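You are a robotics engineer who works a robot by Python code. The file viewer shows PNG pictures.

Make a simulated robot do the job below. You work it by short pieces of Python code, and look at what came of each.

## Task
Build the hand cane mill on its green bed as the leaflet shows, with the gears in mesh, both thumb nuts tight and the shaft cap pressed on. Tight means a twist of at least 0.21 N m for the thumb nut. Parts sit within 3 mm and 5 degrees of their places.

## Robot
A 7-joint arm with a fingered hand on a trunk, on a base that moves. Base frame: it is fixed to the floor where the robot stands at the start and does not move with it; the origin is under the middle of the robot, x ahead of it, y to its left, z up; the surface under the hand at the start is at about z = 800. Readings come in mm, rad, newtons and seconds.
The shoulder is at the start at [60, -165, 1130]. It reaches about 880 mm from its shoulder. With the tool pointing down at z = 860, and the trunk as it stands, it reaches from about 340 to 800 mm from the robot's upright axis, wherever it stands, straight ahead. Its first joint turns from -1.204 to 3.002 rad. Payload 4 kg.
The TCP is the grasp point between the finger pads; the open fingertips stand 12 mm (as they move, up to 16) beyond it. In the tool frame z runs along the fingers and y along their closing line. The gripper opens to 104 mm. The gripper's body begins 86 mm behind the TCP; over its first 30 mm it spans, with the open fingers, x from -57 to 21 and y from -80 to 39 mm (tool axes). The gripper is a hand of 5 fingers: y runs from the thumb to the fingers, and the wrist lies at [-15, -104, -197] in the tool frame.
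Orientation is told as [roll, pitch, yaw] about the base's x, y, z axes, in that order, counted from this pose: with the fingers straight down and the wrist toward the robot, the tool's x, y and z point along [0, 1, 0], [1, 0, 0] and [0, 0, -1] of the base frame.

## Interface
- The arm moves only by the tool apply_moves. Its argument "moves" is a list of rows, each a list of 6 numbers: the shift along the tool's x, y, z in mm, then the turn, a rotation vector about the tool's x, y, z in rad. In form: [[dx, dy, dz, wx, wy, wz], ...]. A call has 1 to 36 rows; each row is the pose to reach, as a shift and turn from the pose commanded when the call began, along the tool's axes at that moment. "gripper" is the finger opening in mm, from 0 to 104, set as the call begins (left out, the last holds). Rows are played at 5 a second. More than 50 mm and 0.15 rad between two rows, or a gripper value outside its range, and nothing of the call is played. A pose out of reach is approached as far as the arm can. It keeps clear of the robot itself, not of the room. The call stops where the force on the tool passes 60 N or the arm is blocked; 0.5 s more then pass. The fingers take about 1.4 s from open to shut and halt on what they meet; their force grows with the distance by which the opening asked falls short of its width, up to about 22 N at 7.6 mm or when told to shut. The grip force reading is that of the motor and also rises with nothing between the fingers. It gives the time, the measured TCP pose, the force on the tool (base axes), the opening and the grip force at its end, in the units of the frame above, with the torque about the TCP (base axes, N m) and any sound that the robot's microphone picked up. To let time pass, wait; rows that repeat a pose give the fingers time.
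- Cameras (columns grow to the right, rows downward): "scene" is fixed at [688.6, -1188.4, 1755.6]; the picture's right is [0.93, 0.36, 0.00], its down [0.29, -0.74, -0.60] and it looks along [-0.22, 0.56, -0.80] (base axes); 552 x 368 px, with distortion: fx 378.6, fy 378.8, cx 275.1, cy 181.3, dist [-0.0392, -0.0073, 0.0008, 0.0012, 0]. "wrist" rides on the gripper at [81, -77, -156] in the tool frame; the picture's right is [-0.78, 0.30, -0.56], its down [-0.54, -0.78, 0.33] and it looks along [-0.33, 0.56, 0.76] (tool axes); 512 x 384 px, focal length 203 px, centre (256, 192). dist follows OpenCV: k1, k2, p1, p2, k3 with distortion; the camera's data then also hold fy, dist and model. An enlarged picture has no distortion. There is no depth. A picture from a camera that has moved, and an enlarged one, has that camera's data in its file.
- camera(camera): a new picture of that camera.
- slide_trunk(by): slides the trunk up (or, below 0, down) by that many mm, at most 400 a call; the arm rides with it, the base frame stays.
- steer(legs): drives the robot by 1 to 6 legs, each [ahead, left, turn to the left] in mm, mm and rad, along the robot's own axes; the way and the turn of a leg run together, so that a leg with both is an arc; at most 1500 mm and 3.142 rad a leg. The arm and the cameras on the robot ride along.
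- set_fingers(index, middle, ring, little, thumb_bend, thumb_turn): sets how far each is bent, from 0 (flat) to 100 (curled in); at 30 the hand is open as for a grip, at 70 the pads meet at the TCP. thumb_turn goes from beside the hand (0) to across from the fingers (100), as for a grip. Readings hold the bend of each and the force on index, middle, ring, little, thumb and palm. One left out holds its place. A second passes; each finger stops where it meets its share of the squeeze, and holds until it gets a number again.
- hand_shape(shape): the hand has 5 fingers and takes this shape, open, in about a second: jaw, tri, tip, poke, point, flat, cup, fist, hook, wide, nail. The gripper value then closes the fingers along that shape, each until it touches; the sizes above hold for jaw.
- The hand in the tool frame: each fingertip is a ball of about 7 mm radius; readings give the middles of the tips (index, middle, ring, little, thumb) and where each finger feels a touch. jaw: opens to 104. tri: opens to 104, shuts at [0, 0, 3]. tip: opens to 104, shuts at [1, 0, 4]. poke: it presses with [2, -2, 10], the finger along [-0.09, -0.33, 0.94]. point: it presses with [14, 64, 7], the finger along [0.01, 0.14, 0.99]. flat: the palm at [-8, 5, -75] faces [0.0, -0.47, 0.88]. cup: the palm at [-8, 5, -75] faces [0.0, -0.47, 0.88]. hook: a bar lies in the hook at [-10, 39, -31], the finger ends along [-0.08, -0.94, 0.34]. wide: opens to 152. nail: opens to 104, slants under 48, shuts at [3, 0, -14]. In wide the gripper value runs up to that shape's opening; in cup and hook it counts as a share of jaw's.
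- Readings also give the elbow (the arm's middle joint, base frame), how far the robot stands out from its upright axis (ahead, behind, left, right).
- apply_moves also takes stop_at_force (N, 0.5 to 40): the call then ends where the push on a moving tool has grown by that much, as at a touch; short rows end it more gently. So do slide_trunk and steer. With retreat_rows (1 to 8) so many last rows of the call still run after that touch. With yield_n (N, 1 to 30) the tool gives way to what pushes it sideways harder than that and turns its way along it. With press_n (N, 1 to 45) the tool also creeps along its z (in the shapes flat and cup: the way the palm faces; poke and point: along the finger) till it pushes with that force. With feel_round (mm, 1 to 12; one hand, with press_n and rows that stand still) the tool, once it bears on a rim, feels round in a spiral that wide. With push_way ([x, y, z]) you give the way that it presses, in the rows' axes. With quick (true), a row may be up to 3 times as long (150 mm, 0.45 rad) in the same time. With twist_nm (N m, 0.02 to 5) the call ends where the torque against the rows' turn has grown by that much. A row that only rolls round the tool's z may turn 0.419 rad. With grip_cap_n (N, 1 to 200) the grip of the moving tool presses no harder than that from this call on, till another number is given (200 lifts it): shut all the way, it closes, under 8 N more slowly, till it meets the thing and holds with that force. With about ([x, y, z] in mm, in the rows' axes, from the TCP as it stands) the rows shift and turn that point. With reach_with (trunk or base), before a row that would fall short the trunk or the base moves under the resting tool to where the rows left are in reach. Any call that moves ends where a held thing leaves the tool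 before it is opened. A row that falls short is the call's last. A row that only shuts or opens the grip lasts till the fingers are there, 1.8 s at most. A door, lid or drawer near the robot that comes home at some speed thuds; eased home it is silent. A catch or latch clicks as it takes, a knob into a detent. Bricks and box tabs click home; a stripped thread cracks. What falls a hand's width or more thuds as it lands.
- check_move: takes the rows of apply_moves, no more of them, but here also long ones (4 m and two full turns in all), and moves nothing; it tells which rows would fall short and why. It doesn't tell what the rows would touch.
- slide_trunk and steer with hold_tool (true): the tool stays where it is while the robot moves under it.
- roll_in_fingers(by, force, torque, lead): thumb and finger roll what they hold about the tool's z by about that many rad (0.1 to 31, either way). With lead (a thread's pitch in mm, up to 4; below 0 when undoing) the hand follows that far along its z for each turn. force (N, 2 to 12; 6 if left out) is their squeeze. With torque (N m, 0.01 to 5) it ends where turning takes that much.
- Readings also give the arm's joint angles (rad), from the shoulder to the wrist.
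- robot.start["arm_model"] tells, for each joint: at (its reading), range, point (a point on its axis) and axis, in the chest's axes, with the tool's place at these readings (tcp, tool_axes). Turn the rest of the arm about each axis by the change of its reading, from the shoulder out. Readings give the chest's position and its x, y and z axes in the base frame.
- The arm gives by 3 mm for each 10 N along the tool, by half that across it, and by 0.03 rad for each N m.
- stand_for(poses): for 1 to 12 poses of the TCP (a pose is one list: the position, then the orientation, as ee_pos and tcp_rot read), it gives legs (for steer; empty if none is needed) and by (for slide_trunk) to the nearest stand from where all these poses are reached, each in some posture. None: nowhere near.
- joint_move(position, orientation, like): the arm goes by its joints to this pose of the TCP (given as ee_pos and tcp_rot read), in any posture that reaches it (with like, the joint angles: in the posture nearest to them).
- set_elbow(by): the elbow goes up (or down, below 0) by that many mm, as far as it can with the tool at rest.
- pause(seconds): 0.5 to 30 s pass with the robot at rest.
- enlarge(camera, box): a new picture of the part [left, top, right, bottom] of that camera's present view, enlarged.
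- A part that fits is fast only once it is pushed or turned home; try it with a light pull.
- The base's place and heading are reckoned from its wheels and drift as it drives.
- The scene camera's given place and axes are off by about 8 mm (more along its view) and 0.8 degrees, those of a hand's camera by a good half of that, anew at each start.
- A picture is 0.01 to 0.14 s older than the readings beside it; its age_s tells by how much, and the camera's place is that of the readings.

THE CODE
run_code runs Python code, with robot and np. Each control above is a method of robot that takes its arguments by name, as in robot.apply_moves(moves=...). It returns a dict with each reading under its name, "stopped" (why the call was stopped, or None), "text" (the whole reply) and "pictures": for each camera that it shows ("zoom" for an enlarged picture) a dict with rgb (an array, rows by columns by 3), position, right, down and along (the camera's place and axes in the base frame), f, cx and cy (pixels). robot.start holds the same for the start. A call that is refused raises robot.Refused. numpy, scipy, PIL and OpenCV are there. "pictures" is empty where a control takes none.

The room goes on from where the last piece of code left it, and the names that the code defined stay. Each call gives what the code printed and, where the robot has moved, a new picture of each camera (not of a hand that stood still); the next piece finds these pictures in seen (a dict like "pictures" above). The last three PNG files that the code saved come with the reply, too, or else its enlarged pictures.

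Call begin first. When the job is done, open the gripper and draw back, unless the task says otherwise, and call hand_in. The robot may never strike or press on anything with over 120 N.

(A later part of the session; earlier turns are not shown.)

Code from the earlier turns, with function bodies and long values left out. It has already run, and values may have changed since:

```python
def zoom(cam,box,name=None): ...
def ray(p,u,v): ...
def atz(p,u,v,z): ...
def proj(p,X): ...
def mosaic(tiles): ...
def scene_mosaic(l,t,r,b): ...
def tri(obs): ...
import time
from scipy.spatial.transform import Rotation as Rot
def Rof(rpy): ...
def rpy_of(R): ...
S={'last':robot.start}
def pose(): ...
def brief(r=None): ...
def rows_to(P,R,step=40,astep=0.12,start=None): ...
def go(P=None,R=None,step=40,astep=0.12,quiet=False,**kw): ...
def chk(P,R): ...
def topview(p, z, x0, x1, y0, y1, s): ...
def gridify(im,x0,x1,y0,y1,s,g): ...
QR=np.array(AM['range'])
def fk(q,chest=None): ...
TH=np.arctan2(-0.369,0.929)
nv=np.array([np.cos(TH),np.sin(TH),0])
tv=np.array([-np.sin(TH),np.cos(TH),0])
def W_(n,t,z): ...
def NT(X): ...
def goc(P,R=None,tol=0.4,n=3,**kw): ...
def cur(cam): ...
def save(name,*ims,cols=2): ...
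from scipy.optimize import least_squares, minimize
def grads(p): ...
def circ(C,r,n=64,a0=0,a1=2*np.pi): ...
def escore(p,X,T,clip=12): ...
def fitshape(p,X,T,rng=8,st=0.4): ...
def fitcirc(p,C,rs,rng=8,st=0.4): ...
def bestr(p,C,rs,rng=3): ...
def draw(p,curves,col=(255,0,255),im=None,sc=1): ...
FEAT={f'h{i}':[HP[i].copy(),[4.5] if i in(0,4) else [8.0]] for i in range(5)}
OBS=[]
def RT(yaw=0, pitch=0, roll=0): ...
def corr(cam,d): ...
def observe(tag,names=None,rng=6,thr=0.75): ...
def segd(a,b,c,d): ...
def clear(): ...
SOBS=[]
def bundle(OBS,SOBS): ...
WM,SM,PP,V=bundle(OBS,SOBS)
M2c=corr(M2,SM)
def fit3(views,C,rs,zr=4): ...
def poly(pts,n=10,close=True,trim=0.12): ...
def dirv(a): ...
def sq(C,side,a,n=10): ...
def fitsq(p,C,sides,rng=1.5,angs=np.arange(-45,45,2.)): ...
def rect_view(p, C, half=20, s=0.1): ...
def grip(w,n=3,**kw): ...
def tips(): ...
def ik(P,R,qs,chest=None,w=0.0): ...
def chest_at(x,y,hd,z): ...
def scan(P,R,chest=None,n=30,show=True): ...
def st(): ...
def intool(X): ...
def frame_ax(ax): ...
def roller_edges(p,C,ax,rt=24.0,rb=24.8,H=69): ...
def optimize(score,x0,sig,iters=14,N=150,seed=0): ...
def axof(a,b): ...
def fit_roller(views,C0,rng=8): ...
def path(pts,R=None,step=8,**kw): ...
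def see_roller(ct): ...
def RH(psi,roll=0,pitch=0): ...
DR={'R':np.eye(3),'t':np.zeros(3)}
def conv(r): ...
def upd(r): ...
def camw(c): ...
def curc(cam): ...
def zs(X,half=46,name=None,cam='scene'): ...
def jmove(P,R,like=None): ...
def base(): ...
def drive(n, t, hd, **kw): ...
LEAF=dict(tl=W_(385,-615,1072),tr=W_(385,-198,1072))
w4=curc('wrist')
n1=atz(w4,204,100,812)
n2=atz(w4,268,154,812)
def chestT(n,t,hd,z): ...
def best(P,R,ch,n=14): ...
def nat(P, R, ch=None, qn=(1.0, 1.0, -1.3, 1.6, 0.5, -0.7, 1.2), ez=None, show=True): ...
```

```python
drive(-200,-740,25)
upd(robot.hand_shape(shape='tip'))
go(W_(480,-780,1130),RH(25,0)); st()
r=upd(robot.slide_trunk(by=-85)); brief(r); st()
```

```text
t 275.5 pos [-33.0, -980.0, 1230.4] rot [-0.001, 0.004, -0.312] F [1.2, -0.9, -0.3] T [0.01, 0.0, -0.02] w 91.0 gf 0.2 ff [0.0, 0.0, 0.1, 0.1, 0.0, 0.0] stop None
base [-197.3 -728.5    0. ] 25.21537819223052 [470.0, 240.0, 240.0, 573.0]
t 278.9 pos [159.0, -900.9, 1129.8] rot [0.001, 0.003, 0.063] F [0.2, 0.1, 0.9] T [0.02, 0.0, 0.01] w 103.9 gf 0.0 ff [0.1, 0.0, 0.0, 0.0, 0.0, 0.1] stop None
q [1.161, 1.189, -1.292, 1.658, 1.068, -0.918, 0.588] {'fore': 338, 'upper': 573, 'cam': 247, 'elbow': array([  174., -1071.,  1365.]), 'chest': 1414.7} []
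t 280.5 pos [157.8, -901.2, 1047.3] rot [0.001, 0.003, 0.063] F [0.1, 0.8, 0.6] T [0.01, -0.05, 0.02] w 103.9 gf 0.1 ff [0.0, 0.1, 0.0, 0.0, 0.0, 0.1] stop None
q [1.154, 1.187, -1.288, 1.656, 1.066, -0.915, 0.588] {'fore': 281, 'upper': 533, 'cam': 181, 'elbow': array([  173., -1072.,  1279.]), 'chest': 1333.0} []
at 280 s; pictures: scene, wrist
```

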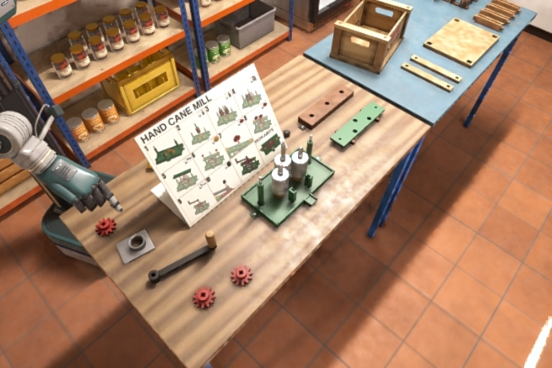

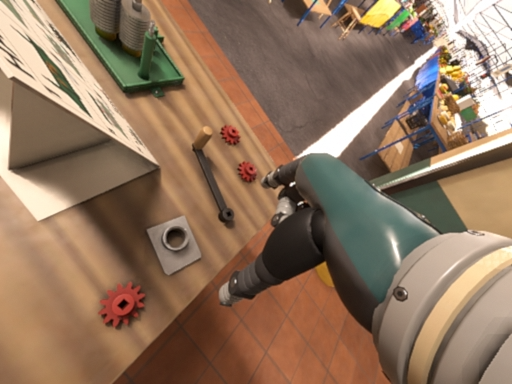

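```python
def camo(c):
    o=dict(c); o['position']=DR['R'].T@(c['position']-DR['t'])
    for k in('right','down','along'): o[k]=DR['R'].T@c[k]
    return o
for o in OBS: o['ep']=0
EP={'n':1,'D':{0:np.zeros(3),1:np.zeros(3)}}
PIV=W_(550,-400,0)
def Dmat(d): R=Rot.from_euler('z',d[2]/1000).as_matrix(); return R,PIV+np.r_[d[:2],0]-R@PIV
def camD(c,d):
    R,t=Dmat(d); o=dict(c); o['position']=R@c['position']+t
    for k in('right','down','along'): o[k]=R@c[k]
    return o
def observe(tag,names=None,rng=6,thr=0.7,show=None):
    w=curc('wrist'); out=[]; ims=[]
    for k,(C,rs) in FEAT.items():
        if names and k not in names: continue
        u,v=proj(w,C)
        if not(15<u<497 and 15<v<369) or (C-w['position'])@w['along']<0: continue
        z=zs(C,43,cam='wrist'); c,s=fitcirc(z,C,rs,rng,0.5)
        if s>thr: OBS.append(dict(tag=tag,k=k,uv=proj(z,c),cam=camo(z['raw']),s=s,ep=EP['n']))
        out.append(f'{k}:{s:.2f}{NT(c-C)[:2]}'); ims.append(draw(z,[circ(c,r)[0] for r in rs]))
    print(tag,' '.join(out)); return ims
w=curc('wrist')
for k,(us,vs),(u,v),rr in[('gA',(114,117),(122,303),(12.5,15)),('gB',(704,530),(248,171),(12.5,15)),('gC',(928,398),(231,133),(12.5,15)),('fp',(311,216),(175,237),(20.5,23.5)),('ck',(410,413),(228,214),(12.5,15))]:
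    X,res=tri([(w,u,v),(M2c,us,vs)]); z=zs(X); c0=atz(z,*proj(z,atz(M2c,us,vs,823)),823); (c,s),r=bestr(z,c0,np.arange(*rr,0.25),2)
    zw=zs(X,43,cam='wrist'); (cw,sw),rw=bestr(zw,atz(w,u,v,823),np.arange(*rr,0.25),4)
    print(k,NT(X),res,'scene',NT(c),r,round(s,2),'wrist',NT(cw),rw,round(sw,2))
    FEAT[k]=[cw,[rw]]; SOBS.append(dict(k=k,uv=proj(z,c),cam=z['raw']))
```

```text
gA [ 369.7 -780.2  831.2] [3.8 3.8] scene [ 362.1 -783.   823. ] 13.75 0.69 wrist [ 370.8 -780.   823. ] 13.75 0.73
gB [ 721.8 -718.5  819. ] [0.7 0.7] scene [ 724.1 -720.4  823. ] 13.5 0.74 wrist [ 721.3 -719.1  823. ] 14.25 0.48
gC [ 748.4 -611.7  820.8] [0.3 0.3] scene [ 749.9 -613.5  823. ] 13.25 0.77 wrist [ 746.5 -614.5  823. ] 14.0 0.46
fp [ 480.4 -747.2  830.1] [2.4 2.4] scene [ 475.2 -749.3  823. ] 22.0 0.82 wrist [ 484.7 -746.4  823. ] 22.0 0.73
ck [ 593.4 -773.3  830.7] [2. 2.] scene [ 589.7 -775.5  823. ] 13.75 0.81 wrist [ 599.8 -772.8  823. ] 13.75 0.75
at 280 s; pictures: 508_zoom.png, 509_zoom.png, 510_zoom.png
```

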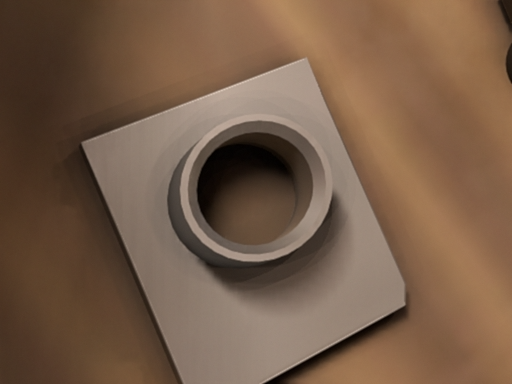

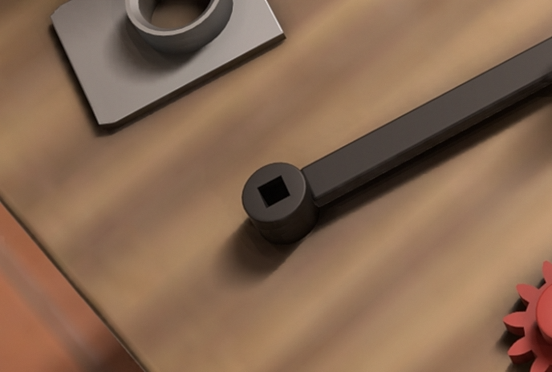

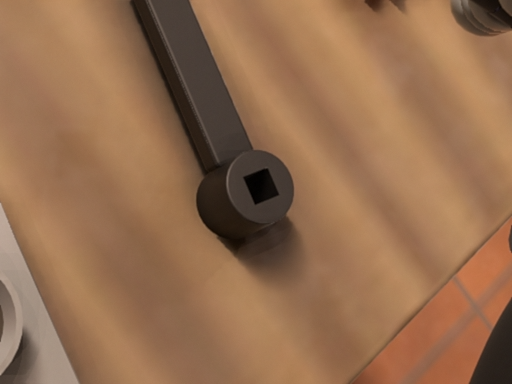

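```python
FEAT['gB']=[W_(733,-718,823),[13.75]]; FEAT['gC']=[W_(759,-611,823),[13.75]]
for i in range(3): FEAT[f'r{i}']=[np.r_[PP[f'b{i}'][:2],904.4]+nv*8+tv*2,[24.]]
names=['gA','gB','gC','fp','ck','r1','r2']
ims=observe(20,names,8,0.6); save('a.png',*ims,cols=3)
for i,(n,t,zz,psi,ro,pi) in enumerate([(620,-780,1000,25,0,0),(640,-700,1000,60,-10,0),(500,-830,960,60,-10,0),(480,-800,980,10,-10,0)]):
    go(W_(n,t,zz),RH(psi,ro,pi)); upd(robot.pause(seconds=0.5)); st(); observe(21+i,names,8,0.6)
```

```text
20 gA:0.73[-0.3 -0. ] gB:0.68[-1.7  0.2] gC:0.66[-1.4  0.4] fp:0.73[0. 0.] ck:0.76[0. 0.]
t 282.4 pos [285.9, -953.9, 1000.6] rot [-0.001, -0.002, 0.053] F [-0.3, 0.1, -0.2] T [0.03, -0.01, -0.01] w 103.9 gf 0.1 ff [0.0, 0.0, 0.0, 0.0, 0.0, 0.1] stop None
q [1.19, 0.801, -1.225, 0.843, 1.309, -0.794, 0.031] {'fore': 292, 'upper': 413, 'cam': 198, 'elbow': array([ 233., -958., 1246.]), 'chest': 1333.1} []
21 gB:0.68[-3.6 -0.1] gC:0.64[-3.7 -0. ] fp:0.75[-1.9 -0.5] ck:0.74[-2.1 -0.5]
t 284.5 pos [311.3, -925.7, 998.9] rot [0.074, 0.016, 0.319] F [-0.9, -0.6, -0.7] T [-0.01, 0.01, -0.03] w 103.9 gf 0.0 ff [0.0, 0.0, 0.0, 0.0, 0.1, 0.0] stop None
q [1.309, 0.496, -1.114, 0.202, 1.676, -0.939, -0.74] {'fore': 277, 'upper': 332, 'cam': 211, 'elbow': array([ 252., -856., 1258.]), 'chest': 1327.9} []
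22 gB:0.70[-1.3 -0.9] gC:0.65[-1.2 -0.6] fp:0.79[-0.5 -0.9] ck:0.74[-0.5 -1.3] r1:0.73[ 0.8 -0.6]
t 286.6 pos [156.4, -951.2, 961.6] rot [0.171, -0.01, 0.669] F [0.4, 0.7, -0.1] T [0.03, 0.06, 0.0] w 103.9 gf 0.1 ff [0.1, 0.0, 0.0, 0.0, 0.0, 0.0] stop None
q [0.897, 1.019, -0.995, 1.023, 1.902, -1.012, -0.85] {'fore': 351, 'upper': 490, 'cam': 260, 'elbow': array([  184., -1038.,  1220.]), 'chest': 1330.4} []
23 gA:0.72[-0.4 -1.2] gB:0.20[ 8.7 -0.1] gC:0.39[-0.9 -0.4] fp:0.60[-0.1 -0.9] ck:0.55[ 0.4 -0.4] r1:0.51[ 0.3 -0.5] r2:0.48[0.2 0.2]
t 289.0 pos [148.1, -922.0, 978.7] rot [0.169, 0.004, -0.204] F [-0.1, 0.2, 0.2] T [-0.02, -0.03, 0.01] w 103.9 gf 0.1 ff [0.0, 0.1, 0.0, 0.1, 0.1, 0.0] stop None
q [0.855, 1.194, -1.112, 1.606, 0.941, -0.785, 0.888] {'fore': 271, 'upper': 534, 'cam': 165, 'elbow': array([  155., -1080.,  1243.]), 'chest': 1330.4} []
24 gA:0.75[ 0.2 -1.3] gB:0.66[-0.  -0.4] gC:0.70[0. 0.] fp:0.71[ 0.6 -0.8] ck:0.74[ 1.1 -1. ]
at 289 s; pictures: scene, wrist, a.png
```

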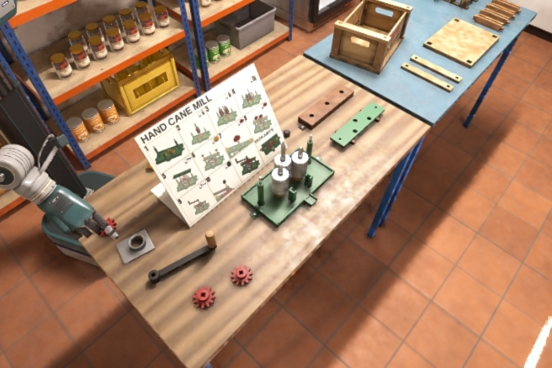

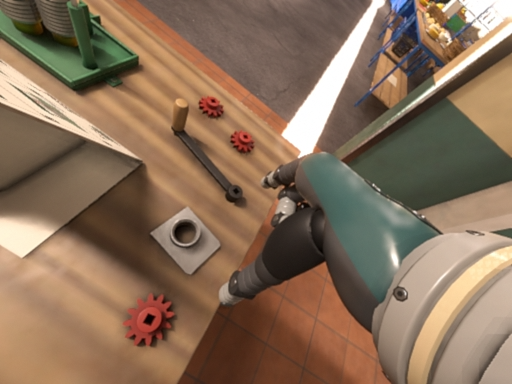

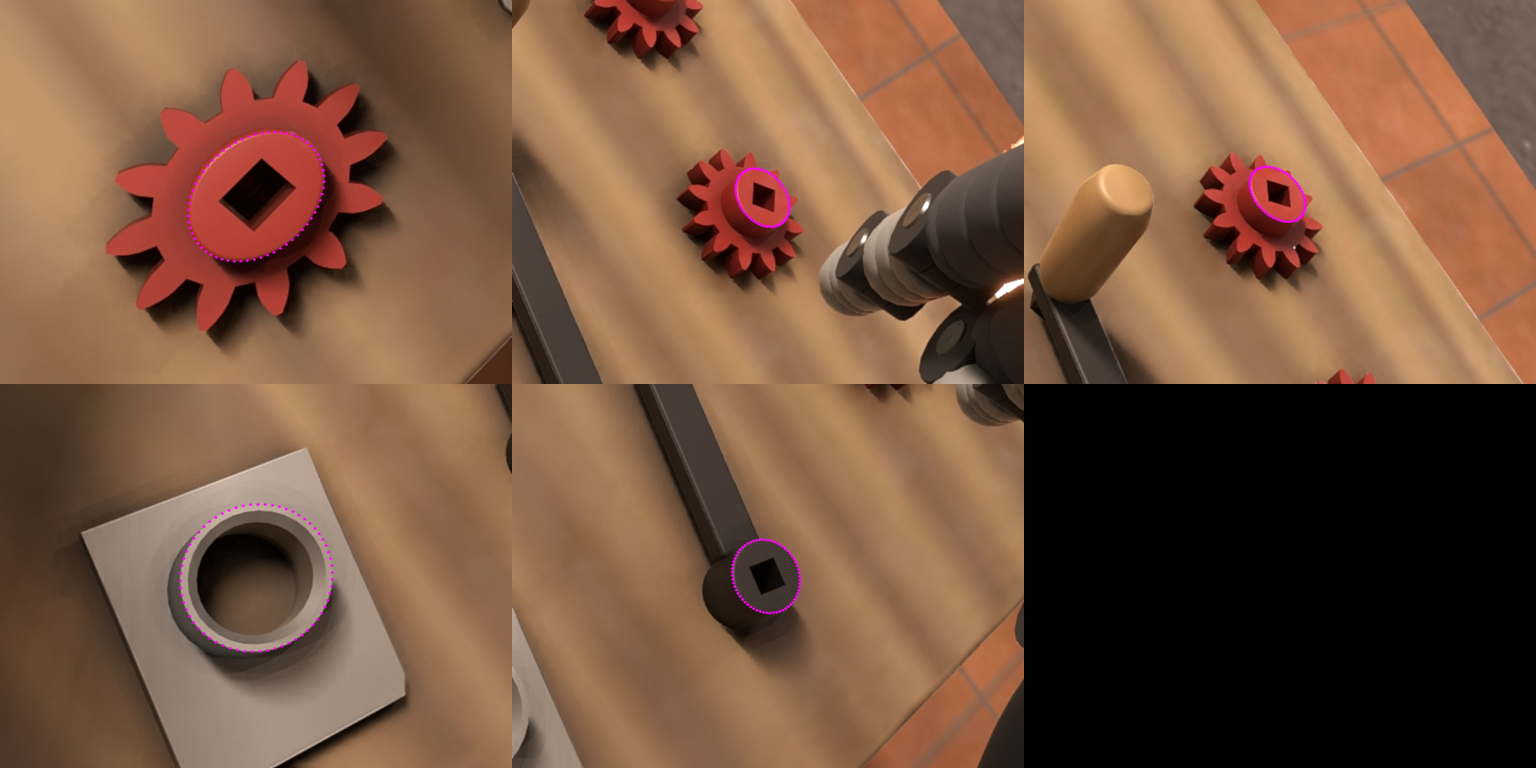

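```python
for i in range(3):
    C=np.r_[PP[f'b{i}'][:2],904.4]; z=zs(C); c,s=fitcirc(z,C,[24.],2); print(i,s,NT(c-C)); 
    if s>0.6: SOBS.append(dict(k=f'r{i}',uv=proj(z,c),cam=z['raw']))
def bundle2():
    keys=sorted({o['k'] for o in OBS}|{o['k'] for o in SOBS}); tags=sorted({o['tag'] for o in OBS},key=str); nk=3*len(keys); ne=EP['n']; a=12+3*ne
    x0=np.r_[WM,SM,np.concatenate([EP['D'][e] for e in range(1,ne+1)]),np.concatenate([FEAT[k][0] for k in keys]),np.zeros(6*len(tags))]
    K={k:i for i,k in enumerate(keys)}; TG={t:i for i,t in enumerate(tags)}
    def res(x):
        r=[x[:3]/4,x[3:6]/8,x[6:9]/[8,8,14],x[9:12]/14,x[12:a]/30]; D=np.vstack([np.zeros(3),x[12:a].reshape(-1,3)]); P=x[a:a+nk].reshape(-1,3); V=x[a+nk:].reshape(-1,6)
        r+= [(V[:,:3]/0.5).ravel(),(V[:,3:]/1.2).ravel()]
        for i in range(3): r.append((P[K[f'r{i}']]-P[K[f'b{i}']]-[0,0,70])/[0.3,0.3,0.5])
        r.append(np.array([P[K['gA'],2]-P[K['gB'],2],P[K['gC'],2]-P[K['gB'],2]])/0.2)
        for o in SOBS: r.append((proj(corr(o['cam'],x[6:12]),P[K[o['k']]])-o['uv'])/0.6)
        for o in OBS:
            c=corr(camD(o['cam'],D[o['ep']]),x[:6]+V[TG[o['tag']]]); r.append((proj(c,P[K[o['k']]])-o['uv'])/0.7)
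        return np.concatenate(r)
    s=least_squares(res,x0,loss='soft_l1',f_scale=1.5,max_nfev=25); x=s.x; sd=np.sqrt(np.diag(np.linalg.inv(s.jac.T@s.jac)))
    print('mount',x[:6],'sd',sd[:6],'rms px',np.sqrt(np.mean(s.fun[-2*len(OBS):]**2))*0.7)
    print('scene',x[6:12],'sd',sd[6:12],np.abs(s.fun[-2*len(OBS)-2*len(SOBS):-2*len(OBS)]).max()); print('D',x[12:a],sd[12:a])
    P=x[a:a+nk].reshape(-1,3)
    for i,k in enumerate(keys): print(k,NT(P[i]),sd[a+3*i:a+3+3*i])
    return x[:6],x[6:12],x[12:a].reshape(-1,3),dict(zip(keys,P))
def setD(d):
    EP['D'][EP['n']]=np.array(d); DR['R'],DR['t']=Dmat(d); S['last']=conv(S['raw'])
t0=time.time(); WM,SM,Ds,PP=bundle2(); print(time.time()-t0)
for k in PP: FEAT[k][0]=PP[k]
setD(Ds[-1]); brief()
```

```text
0 0.7354314888161517 [ 1.2 -0.3  0. ]
1 0.8360209048654417 [ 0.7 -0.2  0. ]
2 0.8216868654138473 [0.9 0.3 0. ]
mount [ 1.7  1.6 -3.6  3.   4.2 -2. ] sd [0.8 0.6 0.9 1.2 1.7 1.5] rms px 0.23314992001158677
scene [  4.1   5.    4.9  -5.9   3.4 -16.2] sd [2.1 3.  2.8 2.6 1.7 2.3] 1.1021027761243356
D [-5.2  0.3  1.9] [1.4 1.3 2.5]
b0 [ 615.  -309.7  833.5] [0.5 0.5 1.1]
b1 [ 645.8 -351.7  834. ] [0.6 0.5 1.1]
b2 [ 644.4 -266.7  833.6] [0.5 0.4 1. ]
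ck [ 594.6 -774.5  825.3] [1.3 1.5 1.2]
fp [ 480.5 -748.8  824.6] [1.3 1.6 1.2]
gA [ 367.1 -782.9  823. ] [1.5 1.9 1.2]
gB [ 727. -719.  823.] [1.2 1.3 1.2]
gC [ 752.3 -612.   823. ] [1.1 1.  1.2]
h0 [644.5 157.4 824.4] [0.7 0.6 1.2]
h1 [659.9  92.3 824.6] [0.6 0.5 1.1]
h2 [630.7  49.6 824.3] [0.5 0.5 1. ]
h3 [660.9   7.5 824.4] [0.5 0.5 1. ]
h4 [646.9 -57.8 824.3] [0.5 0.4 1. ]
r0 [ 615.4 -309.6  903.2] [0.6 0.5 1.1]
r1 [ 645.9 -352.   903.8] [0.6 0.6 1.1]
r2 [ 644.7 -266.6  903.6] [0.6 0.5 1.1]
56.50459408760071
t 289.5 pos [143.4, -922.1, 978.2] rot [0.168, 0.005, -0.2001] F [-0.5, -0.3, 0.7] T [-0.01, 0.01, 0.01] w 103.9 gf 0.1 ff [0.0, 0.0, 0.1, 0.1, 0.0, 0.0] stop None
at 289 s; pictures: 550_zoom.png, 551_zoom.png, 552_zoom.png
```

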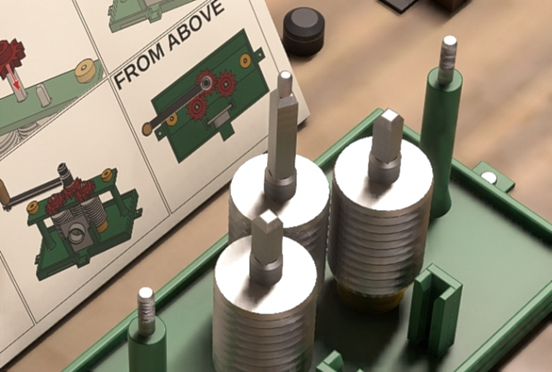

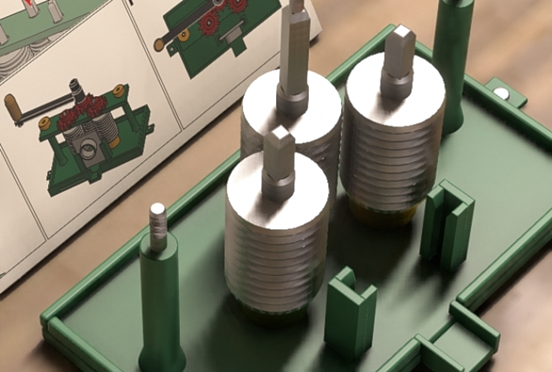

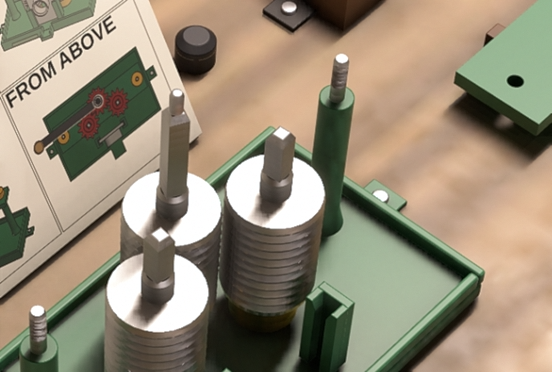

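```python
Pf=np.r_[PP['fp'][:2],819.]; Rf=RH(15)
go(Pf+[0,0,70],Rf,gripper=66); st()
goc(Pf+[0,0,25],Rf,tol=0.8)
goc(Pf,Rf,tol=0.8,stop_at_force=5); st()
z=zs(PP['fp'],60,cam='wrist'); c,s=fitcirc(z,PP['fp'],[22.],4); print(s,intool(c))
save('a.png',zs(Pf),draw(z,[circ(c,22)[0]]))
```

```text
t 291.2 pos [171.6, -874.1, 889.2] rot [0.004, -0.001, -0.1171] F [0.5, 0.3, 1.2] T [0.02, -0.01, 0.0] w 65.8 gf 0.0 ff [0.1, 0.0, 0.0, 0.0, 0.0, 0.0] stop None
q [0.846, 0.929, -1.213, 1.408, 0.66, -0.796, 0.929] {'fore': 177, 'upper': 465, 'cam': 81, 'elbow': array([  184., -1017.,  1191.]), 'chest': 1329.5} []
t 293.7 pos [170.3, -873.2, 845.9] rot [0.0, 0.0, -0.1191] F [-0.7, 0.3, 0.1] T [0.01, -0.02, 0.03] w 65.9 gf 0.0 ff [0.1, 0.1, 0.1, 0.0, 0.0, 0.0] stop None
t 296.8 pos [170.1, -872.5, 818.1] rot [0.001, -0.008, -0.1201] F [-0.2, 0.1, 0.0] T [0.01, 0.02, -0.01] w 65.9 gf 0.0 ff [0.0, 0.0, 0.0, 0.0, 0.0, 0.1] stop None
q [0.77, 0.831, -1.241, 1.237, 0.559, -0.658, 0.981] {'fore': 184, 'upper': 441, 'cam': 124, 'elbow': array([ 176., -994., 1158.]), 'chest': 1329.5} []
0.22002851445042496 [ 2.  -2.1 -6.5]
at 297 s; pictures: scene, wrist, a.png
```

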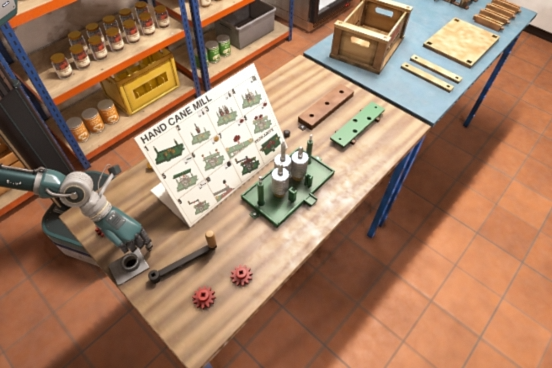

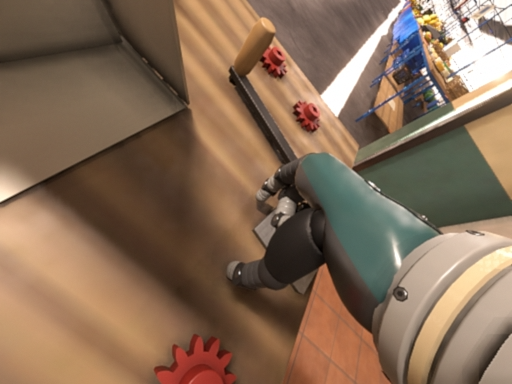

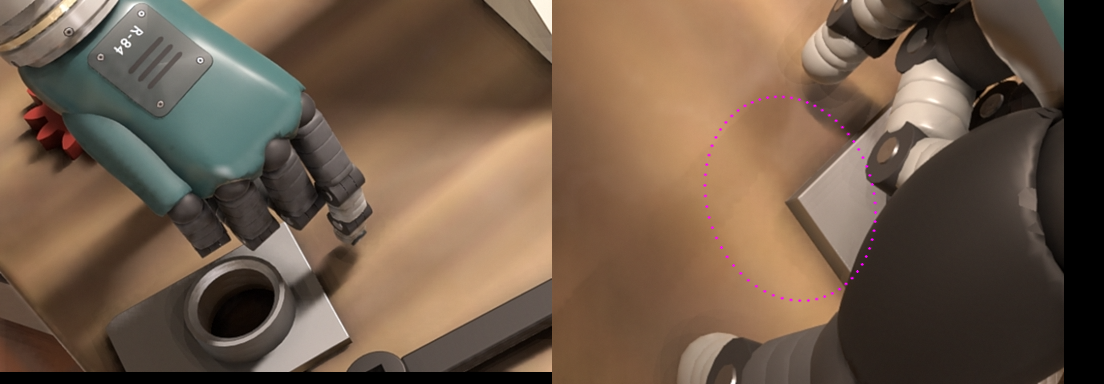

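```python
go(pose()[0]+[0,0,40],step=10,stop_at_force=4)
go(W_(470,-830,960),RH(15,-5)); upd(robot.pause(seconds=1)); st()
s_=curc('scene'); X=atz(s_,130,262,824.6); print(NT(X))
z=zs(X); c,s=fitcirc(z,X,[22.],12,0.5); print('scene',NT(c),s)
zw=zs(c,60,cam='wrist'); cw,sw=fitcirc(zw,c,[22.],6); print('wrist',NT(cw),sw)
save('a.png',draw(z,[circ(c,22)[0]]),draw(zw,[circ(cw,22)[0]])); save('b.png',rect_view(zw,np.r_[cw[:2],805.5],70,0.2))
for k in('gA','gB','gC','ck','h0','h4'):
    z=zs(PP[k]); c_,s=fitcirc(z,PP[k],FEAT[k][1],3); print(k,NT(c_-PP[k]),round(s,2))
```

```text
t 298.8 pos [171.8, -872.3, 858.5] rot [-0.002, -0.009, -0.1151] F [0.2, 1.1, 0.1] T [0.0, 0.01, -0.01] w 65.9 gf 0.0 ff [0.1, 0.0, 0.0, 0.1, 0.1, 0.0] stop None
t 300.7 pos [128.1, -945.1, 960.9] rot [0.089, 0.0, -0.1201] F [0.2, -0.5, -0.1] T [-0.02, -0.03, -0.01] w 65.9 gf 0.0 ff [0.0, 0.0, 0.0, 0.0, 0.0, 0.1] stop None
q [0.862, 1.234, -1.189, 1.602, 0.941, -0.719, 0.796] {'fore': 287, 'upper': 549, 'cam': 179, 'elbow': array([  142., -1092.,  1253.]), 'chest': 1330.9} []
[ 521.1 -796.5  824.6]
scene [ 517.9 -795.4  824.6] 0.6179402460916421
wrist [ 518.  -793.9  824.6] 0.6514824713120186
gA [0.2 0.2 0. ] 0.69
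gB [-0.5 -0.   0. ] 0.71
gC [-0.6 -0.5  0. ] 0.73
ck [-0.1  0.   0. ] 0.81
h0 [-0.2  0.2  0. ] 0.94
h4 [ 0.  -0.1  0. ] 0.94
at 302 s; pictures: scene, wrist, a.png, b.png
```

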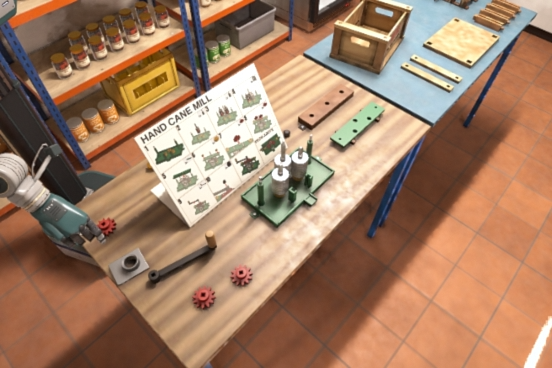

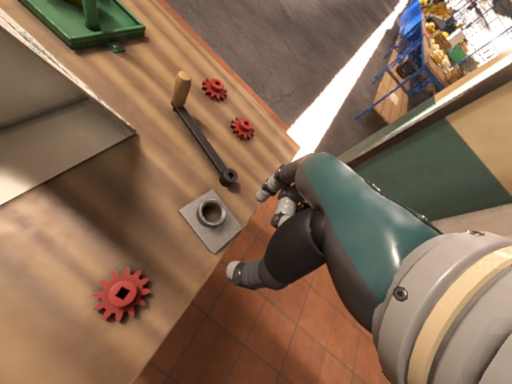

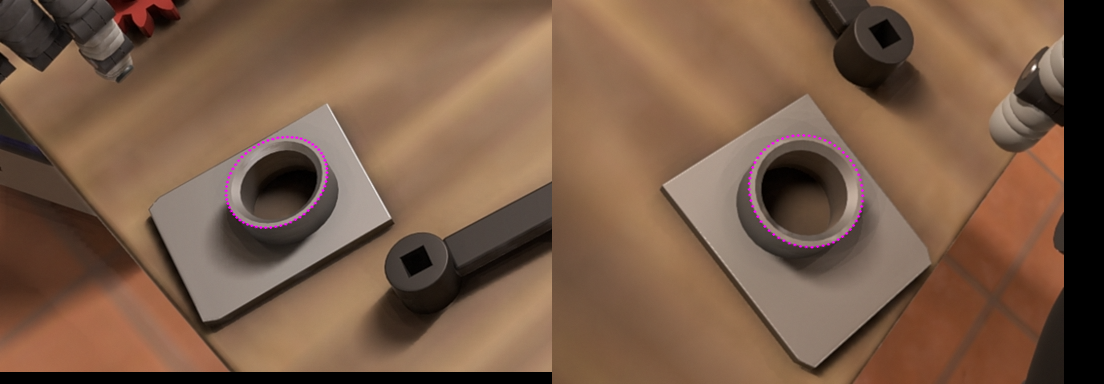

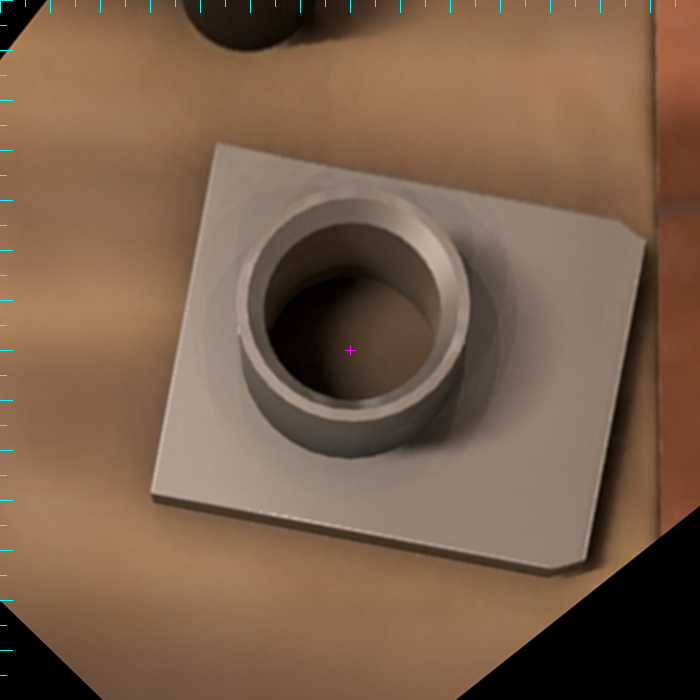

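```python
def recheck(C,rs,rng=5,half=60,cam='wrist'):
    z=zs(C,half if cam=='wrist' else 46,cam=cam); c,s=fitcirc(z,C,rs,rng); print('recheck',cam,NT(c-C),round(s,2)); return c,s,draw(z,[circ(c,r)[0] for r in rs])
Cf=W_(518,-794.5,824.6); Pf=np.r_[Cf[:2],819.]; Rf=RH(-20)
go(Pf+[0,0,110],Rf,gripper=62); goc(Pf+[0,0,35],Rf,tol=0.8,step=15); st()
c,s,im=recheck(Cf,[22.])
if s>0.5 and np.linalg.norm(c-Cf)<3:
    goc(np.r_[(c[:2]+Cf[:2])/2,819],Rf,tol=0.8,stop_at_force=5); st()
    c,s,im=recheck(Cf,[22.]); print(intool(c))
save('a.png',zs(Pf),im)
```

```text
t 303.3 pos [186.4, -930.8, 928.1] rot [0.0, 0.006, -0.7291] F [0.3, -0.3, -0.1] T [-0.02, 0.02, 0.01] w 61.5 gf 0.0 ff [0.0, 0.0, 0.1, 0.0, 0.0, 0.0] stop None
t 306.6 pos [188.4, -929.4, 853.3] rot [-0.004, 0.001, -0.7261] F [0.4, 0.3, 0.8] T [0.03, -0.03, -0.03] w 61.5 gf 0.1 ff [0.0, 0.0, 0.1, 0.1, 0.0, 0.0] stop None
q [0.843, 0.778, -1.187, 1.164, 0.476, -1.056, 1.44] {'fore': 162, 'upper': 417, 'cam': 132, 'elbow': array([ 189., -970., 1168.]), 'chest': 1330.0} []
recheck wrist [ 0.3 -0.5  0. ] 0.65
t 310.3 pos [190.2, -929.0, 817.7] rot [-0.007, -0.001, -0.7331] F [-0.2, 0.3, -0.7] T [-0.01, 0.02, 0.03] w 61.3 gf 0.1 ff [0.0, 0.0, 0.1, 0.1, 0.0, 0.1] stop None
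q [0.81, 0.709, -1.185, 1.035, 0.435, -0.977, 1.45] {'fore': 168, 'upper': 401, 'cam': 150, 'elbow': array([ 185., -954., 1148.]), 'chest': 1330.0} []
recheck wrist [0.1 0.1 0. ] 0.47
[-1.7 -1.1 -6.9]
at 310 s; pictures: scene, wrist, a.png
```

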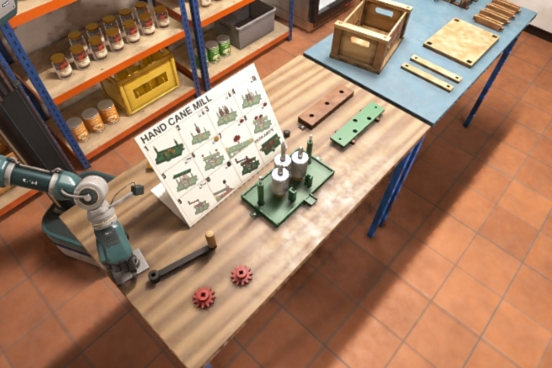

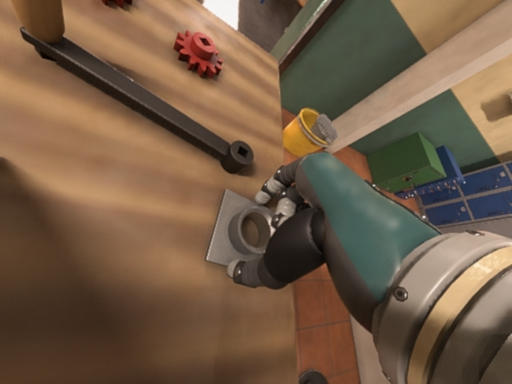

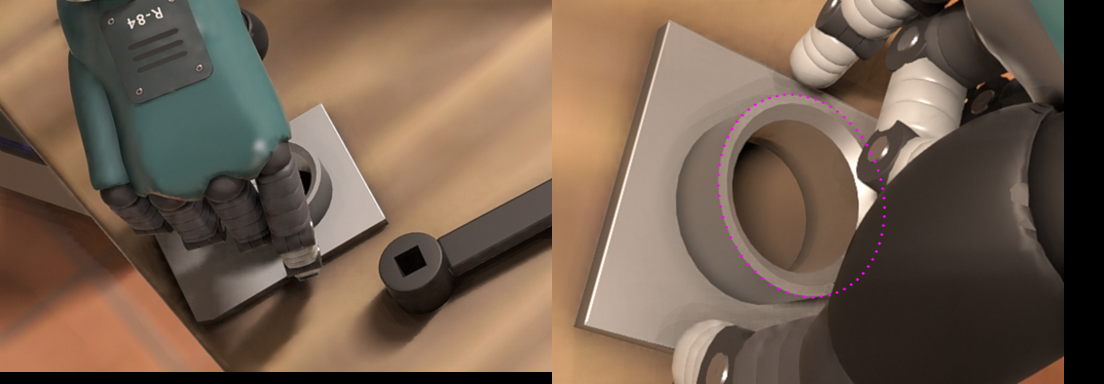

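```python
def rel(d,w=(0,0,0),n=2,**kw):
    rows=[[float(x)*(i+1)/n for x in list(d)+list(w)] for i in range(n)]+[[float(x) for x in list(d)+list(w)]]
    r=upd(robot.apply_moves(moves=rows,**kw)); brief(r); return r
rel([-1.8,-1,-0.6])
r=grip(0,5); print(r['fingertips'])
go(pose()[0]+[0,0,20],step=5); r=upd(robot.pause(seconds=1)); brief(r); print(r['fingertips'])
save('a.png',zs(pose()[0]),zs(pose()[0],70,cam='wrist'))
```

```text
t 311.3 pos [187.9, -930.3, 819.8] rot [-0.005, -0.002, -0.7311] F [0.2, -0.1, -0.7] T [0.03, -0.01, -0.01] w 61.3 gf 0.0 ff [0.0, 0.0, 0.0, 0.0, 0.0, 0.0] stop None
t 313.9 pos [187.8, -930.8, 819.9] rot [-0.005, -0.004, -0.7311] F [-0.2, 0.0, 0.5] T [-0.02, -0.05, 0.02] w 34.7 gf 22.0 ff [20.9, 0.0, 0.0, 0.1, 20.6, 0.0] stop None
[[4.3, 24.5, 4.6], [-9.0, -1.7, -58.0], [-25.0, -5.4, -65.3], [-35.7, -6.5, -70.3], [-0.9, -27.6, 2.9]]
t 315.2 pos [186.5, -929.8, 839.7] rot [-0.005, -0.002, -0.7311] F [-0.2, 0.3, -1.4] T [0.01, -0.01, 0.02] w 34.5 gf 22.1 ff [20.1, 0.0, 0.0, 0.0, 20.2, 0.0] stop None
t 316.2 pos [186.3, -930.0, 839.5] rot [-0.005, -0.002, -0.7311] F [0.5, 0.5, -1.3] T [0.03, -0.05, 0.0] w 34.9 gf 21.9 ff [20.4, 0.1, 0.0, 0.0, 20.2, 0.0] stop None
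[[4.3, 24.5, 4.6], [-8.5, -1.9, -58.5], [-24.7, -3.6, -66.3], [-37.3, -6.7, -71.1], [6.0, -26.7, 3.3]]
at 316 s; pictures: scene, wrist, a.png
```

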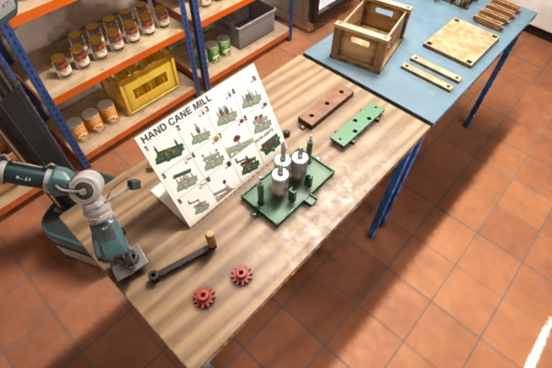

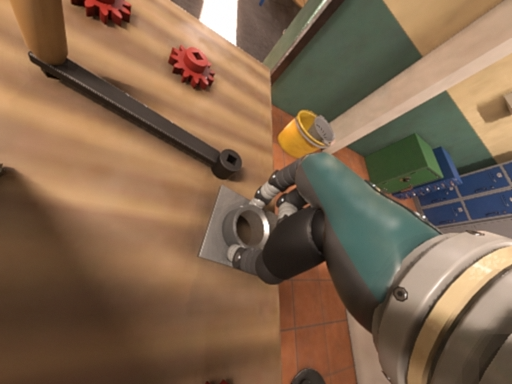

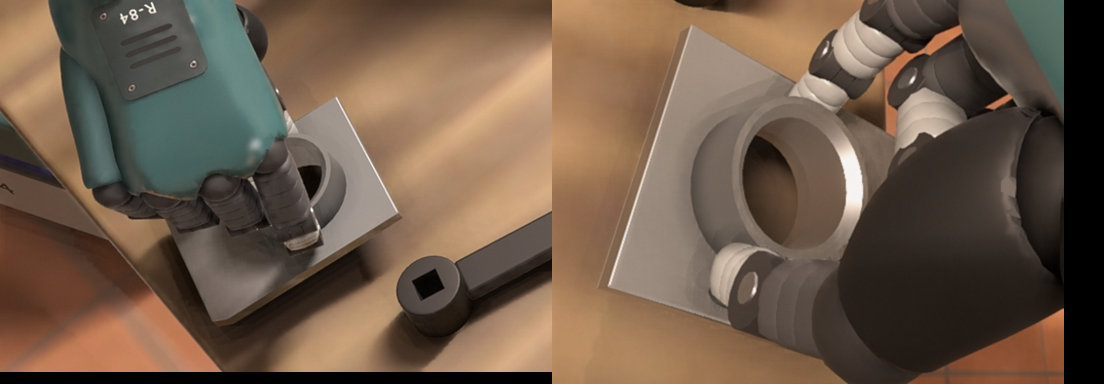

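```python
path([W_(500,-770,862)],RH(-10),step=12); print(S['last']['fingertips'])
path([W_(430,-715,862),W_(365,-692,860)],RH(80.5),step=12); st(); print(S['last']['fingertips'])
save('a.png',zs(pose()[0]),zs(pose()[0],70,cam='wrist'))
```

```text
t 317.6 pos [182.0, -900.6, 862.3] rot [-0.001, -0.001, -0.5551] F [0.1, 0.3, -0.2] T [-0.02, 0.04, 0.02] w 34.9 gf 22.2 ff [20.1, 0.0, 0.0, 0.0, 20.0, 0.0] stop None
[[4.3, 24.5, 4.6], [-8.5, -1.9, -58.5], [-24.7, -3.6, -66.3], [-37.3, -6.7, -71.1], [4.8, -27.4, 3.2]]
t 322.5 pos [82.6, -776.4, 859.1] rot [0.002, -0.007, 1.0259] F [-0.7, 0.5, -0.3] T [-0.02, 0.01, -0.01] w 34.4 gf 22.1 ff [20.0, 0.0, 0.1, 0.0, 19.9, 0.0] stop None
q [0.962, 0.967, -1.51, 1.445, 1.758, -0.541, -0.773] {'fore': 185, 'upper': 476, 'cam': 179, 'elbow': array([  185., -1024.,  1212.]), 'chest': 1329.8} []
[[4.3, 24.5, 4.6], [-8.5, -1.9, -58.5], [-24.7, -3.6, -66.3], [-37.3, -6.7, -71.1], [3.9, -25.9, 3.2]]
at 323 s; pictures: scene, wrist, a.png
```

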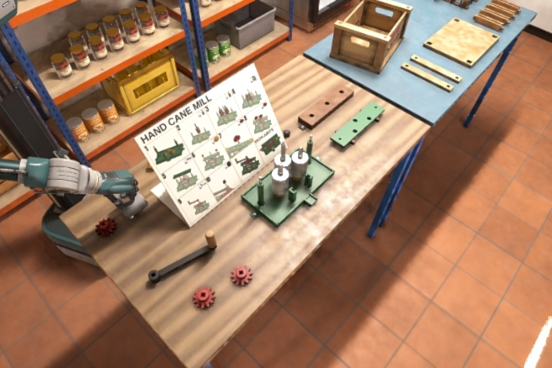

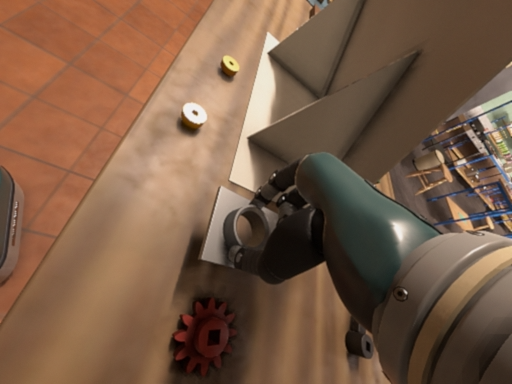

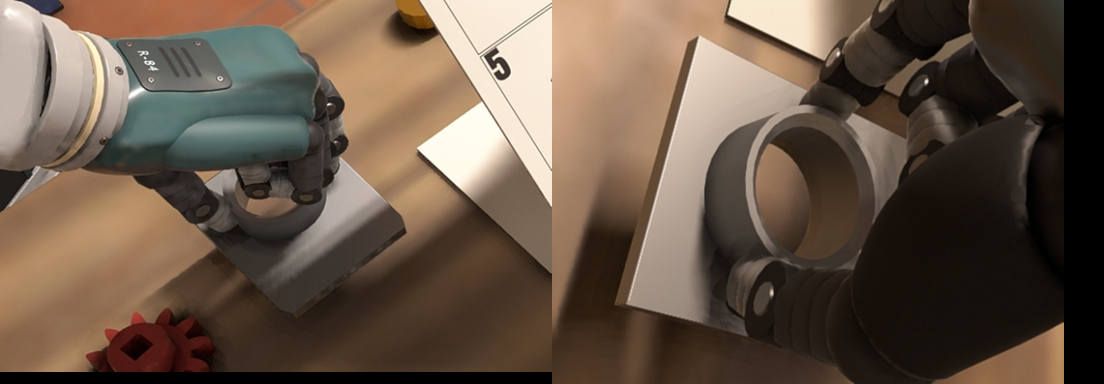

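```python
go(np.r_[pose()[0][:2],819.5],step=5,stop_at_force=6)
save('b.png',zs(pose()[0]),zs(pose()[0],70,cam='wrist'))
grip(62,4); go(pose()[0]+[0,0,40],step=10); go(W_(400,-720,940),RH(90,10)); upd(robot.pause(seconds=0.5))
C0=W_(362,-692,824.6); c,s,im=recheck(C0,[22.],10); c2,s2,im2=recheck(c,[22.],5,cam='scene')
zw=zs(c,70,cam='wrist')
save('a.png',im,im2,rect_view(zw,np.r_[c[:2],805.5],70,0.3),cols=3); print(NT(c),NT(c2))
```

```text
t 324.6 pos [82.6, -777.3, 821.5] rot [-0.002, -0.002, 1.0339] F [0.5, -0.2, -0.7] T [0.0, -0.02, 0.01] w 34.4 gf 21.9 ff [20.1, 0.1, 0.1, 0.0, 20.0, 0.1] stop None
t 326.6 pos [82.5, -777.7, 821.6] rot [-0.002, -0.002, 1.0339] F [-0.9, 0.0, -0.6] T [-0.01, -0.01, -0.02] w 66.0 gf 0.0 ff [0.0, 0.1, 0.0, 0.0, 0.0, 0.0] stop None
t 328.1 pos [84.8, -780.8, 859.4] rot [-0.005, -0.002, 1.0359] F [0.5, -0.4, 0.6] T [0.0, -0.01, -0.03] w 66.0 gf 0.1 ff [0.0, 0.1, 0.0, 0.1, 0.0, 0.1] stop None
t 329.2 pos [105.8, -813.3, 940.9] rot [-0.17, 0.002, 1.1879] F [-0.7, 0.2, -0.7] T [-0.08, 0.01, -0.02] w 66.0 gf 0.0 ff [0.1, 0.0, 0.0, 0.0, 0.0, 0.0] stop None
recheck wrist [ 2.1 -3.9  0. ] 0.53
recheck scene [-1.9  1.8  0. ] 0.68
[ 364.1 -695.9  824.6] [ 362.2 -694.1  824.6]
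at 330 s; pictures: scene, wrist, b.png, a.png
```

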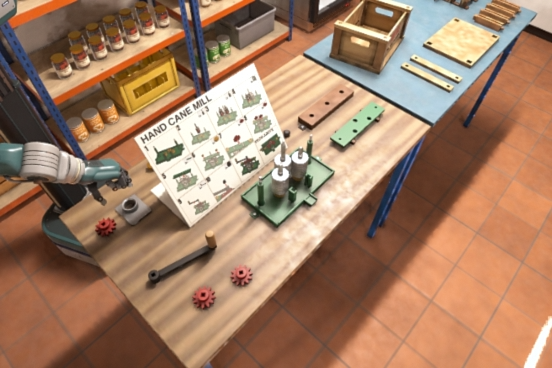

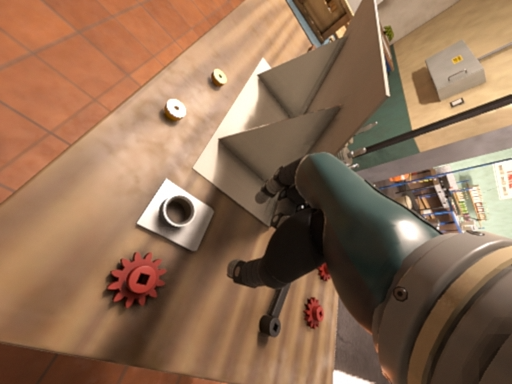

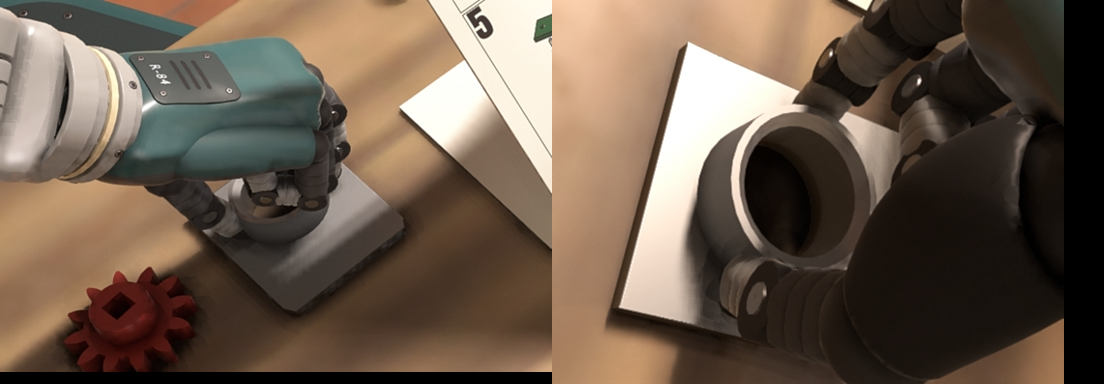

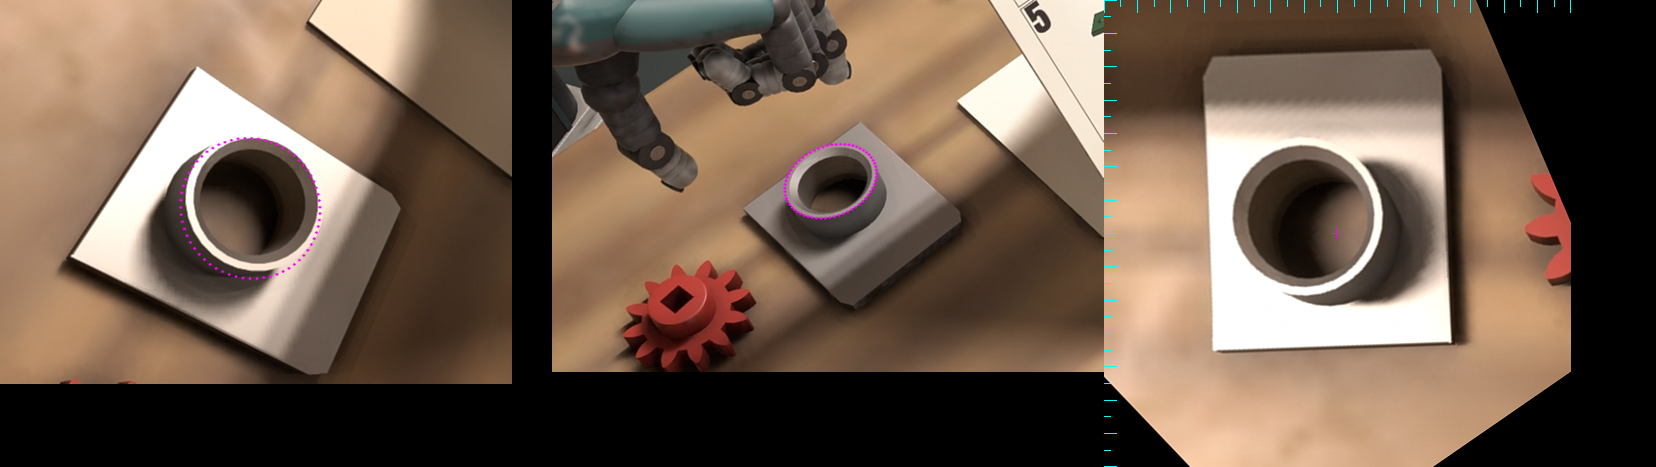

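```python
Cb=W_(364,-693.8,816.5); Rt=RH(91.9,60); Pt=Cb-Rt@[0,0,3.5]
print(NT(Pt),'cam',NT(Pt+Rt@[81,-77,-156]),'wrist',NT(Pt+Rt@[-15,-104,-197]))
go(Pt+[0,0,110],RH(91.9,35),gripper=62); st()
go(Pt+[0,0,70],Rt); st()
goc(Pt+[0,0,25],Rt,tol=0.8,stop_at_force=4); st()
c,s,im=recheck(W_(364,-693.8,824.6),[21.],4)
save('a.png',zs(Pt-nv*60,80),im)
```

```text
[ 361.  -693.9  818.2] cam [ 188.  -776.7  826.1] wrist [ 201.4 -803.3  929.7]
t 331.0 pos [77.7, -777.9, 927.3] rot [-0.608, 0.003, 1.2279] F [0.0, 0.2, -0.3] T [0.0, 0.02, -0.01] w 66.0 gf 0.0 ff [0.0, 0.0, 0.0, 0.0, 0.0, 0.1] stop None
q [0.792, 1.145, -1.361, 1.897, 0.538, -0.431, -0.15] {'fore': 224, 'upper': 530, 'cam': 224, 'elbow': array([  150., -1074.,  1223.]), 'chest': 1331.0} []
t 332.4 pos [79.8, -781.8, 888.4] rot [-1.049, -0.01, 1.2259] F [1.1, 0.2, 0.5] T [0.02, 0.01, -0.01] w 66.0 gf 0.1 ff [0.0, 0.0, 0.0, 0.0, 0.0, 0.0] stop None
q [0.164, 0.939, -0.853, 1.812, -0.59, -0.394, 0.272] {'fore': 275, 'upper': 543, 'cam': 275, 'elbow': array([   71., -1072.,  1122.]), 'chest': 1331.8} []
t 336.8 pos [79.3, -780.4, 840.8] rot [-1.049, 0.004, 1.2269] F [0.0, -0.9, -0.1] T [0.04, -0.03, -0.01] w 66.0 gf 0.0 ff [0.1, 0.0, 0.0, 0.0, 0.0, 0.0] stop None
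q [0.086, 0.82, -0.775, 1.672, -0.745, -0.305, 0.307] {'fore': 290, 'upper': 540, 'cam': 290, 'elbow': array([   47., -1052.,  1091.]), 'chest': 1331.8} []
recheck wrist [4.1 1.7 0. ] 0.67
at 337 s; pictures: scene, wrist, a.png
```

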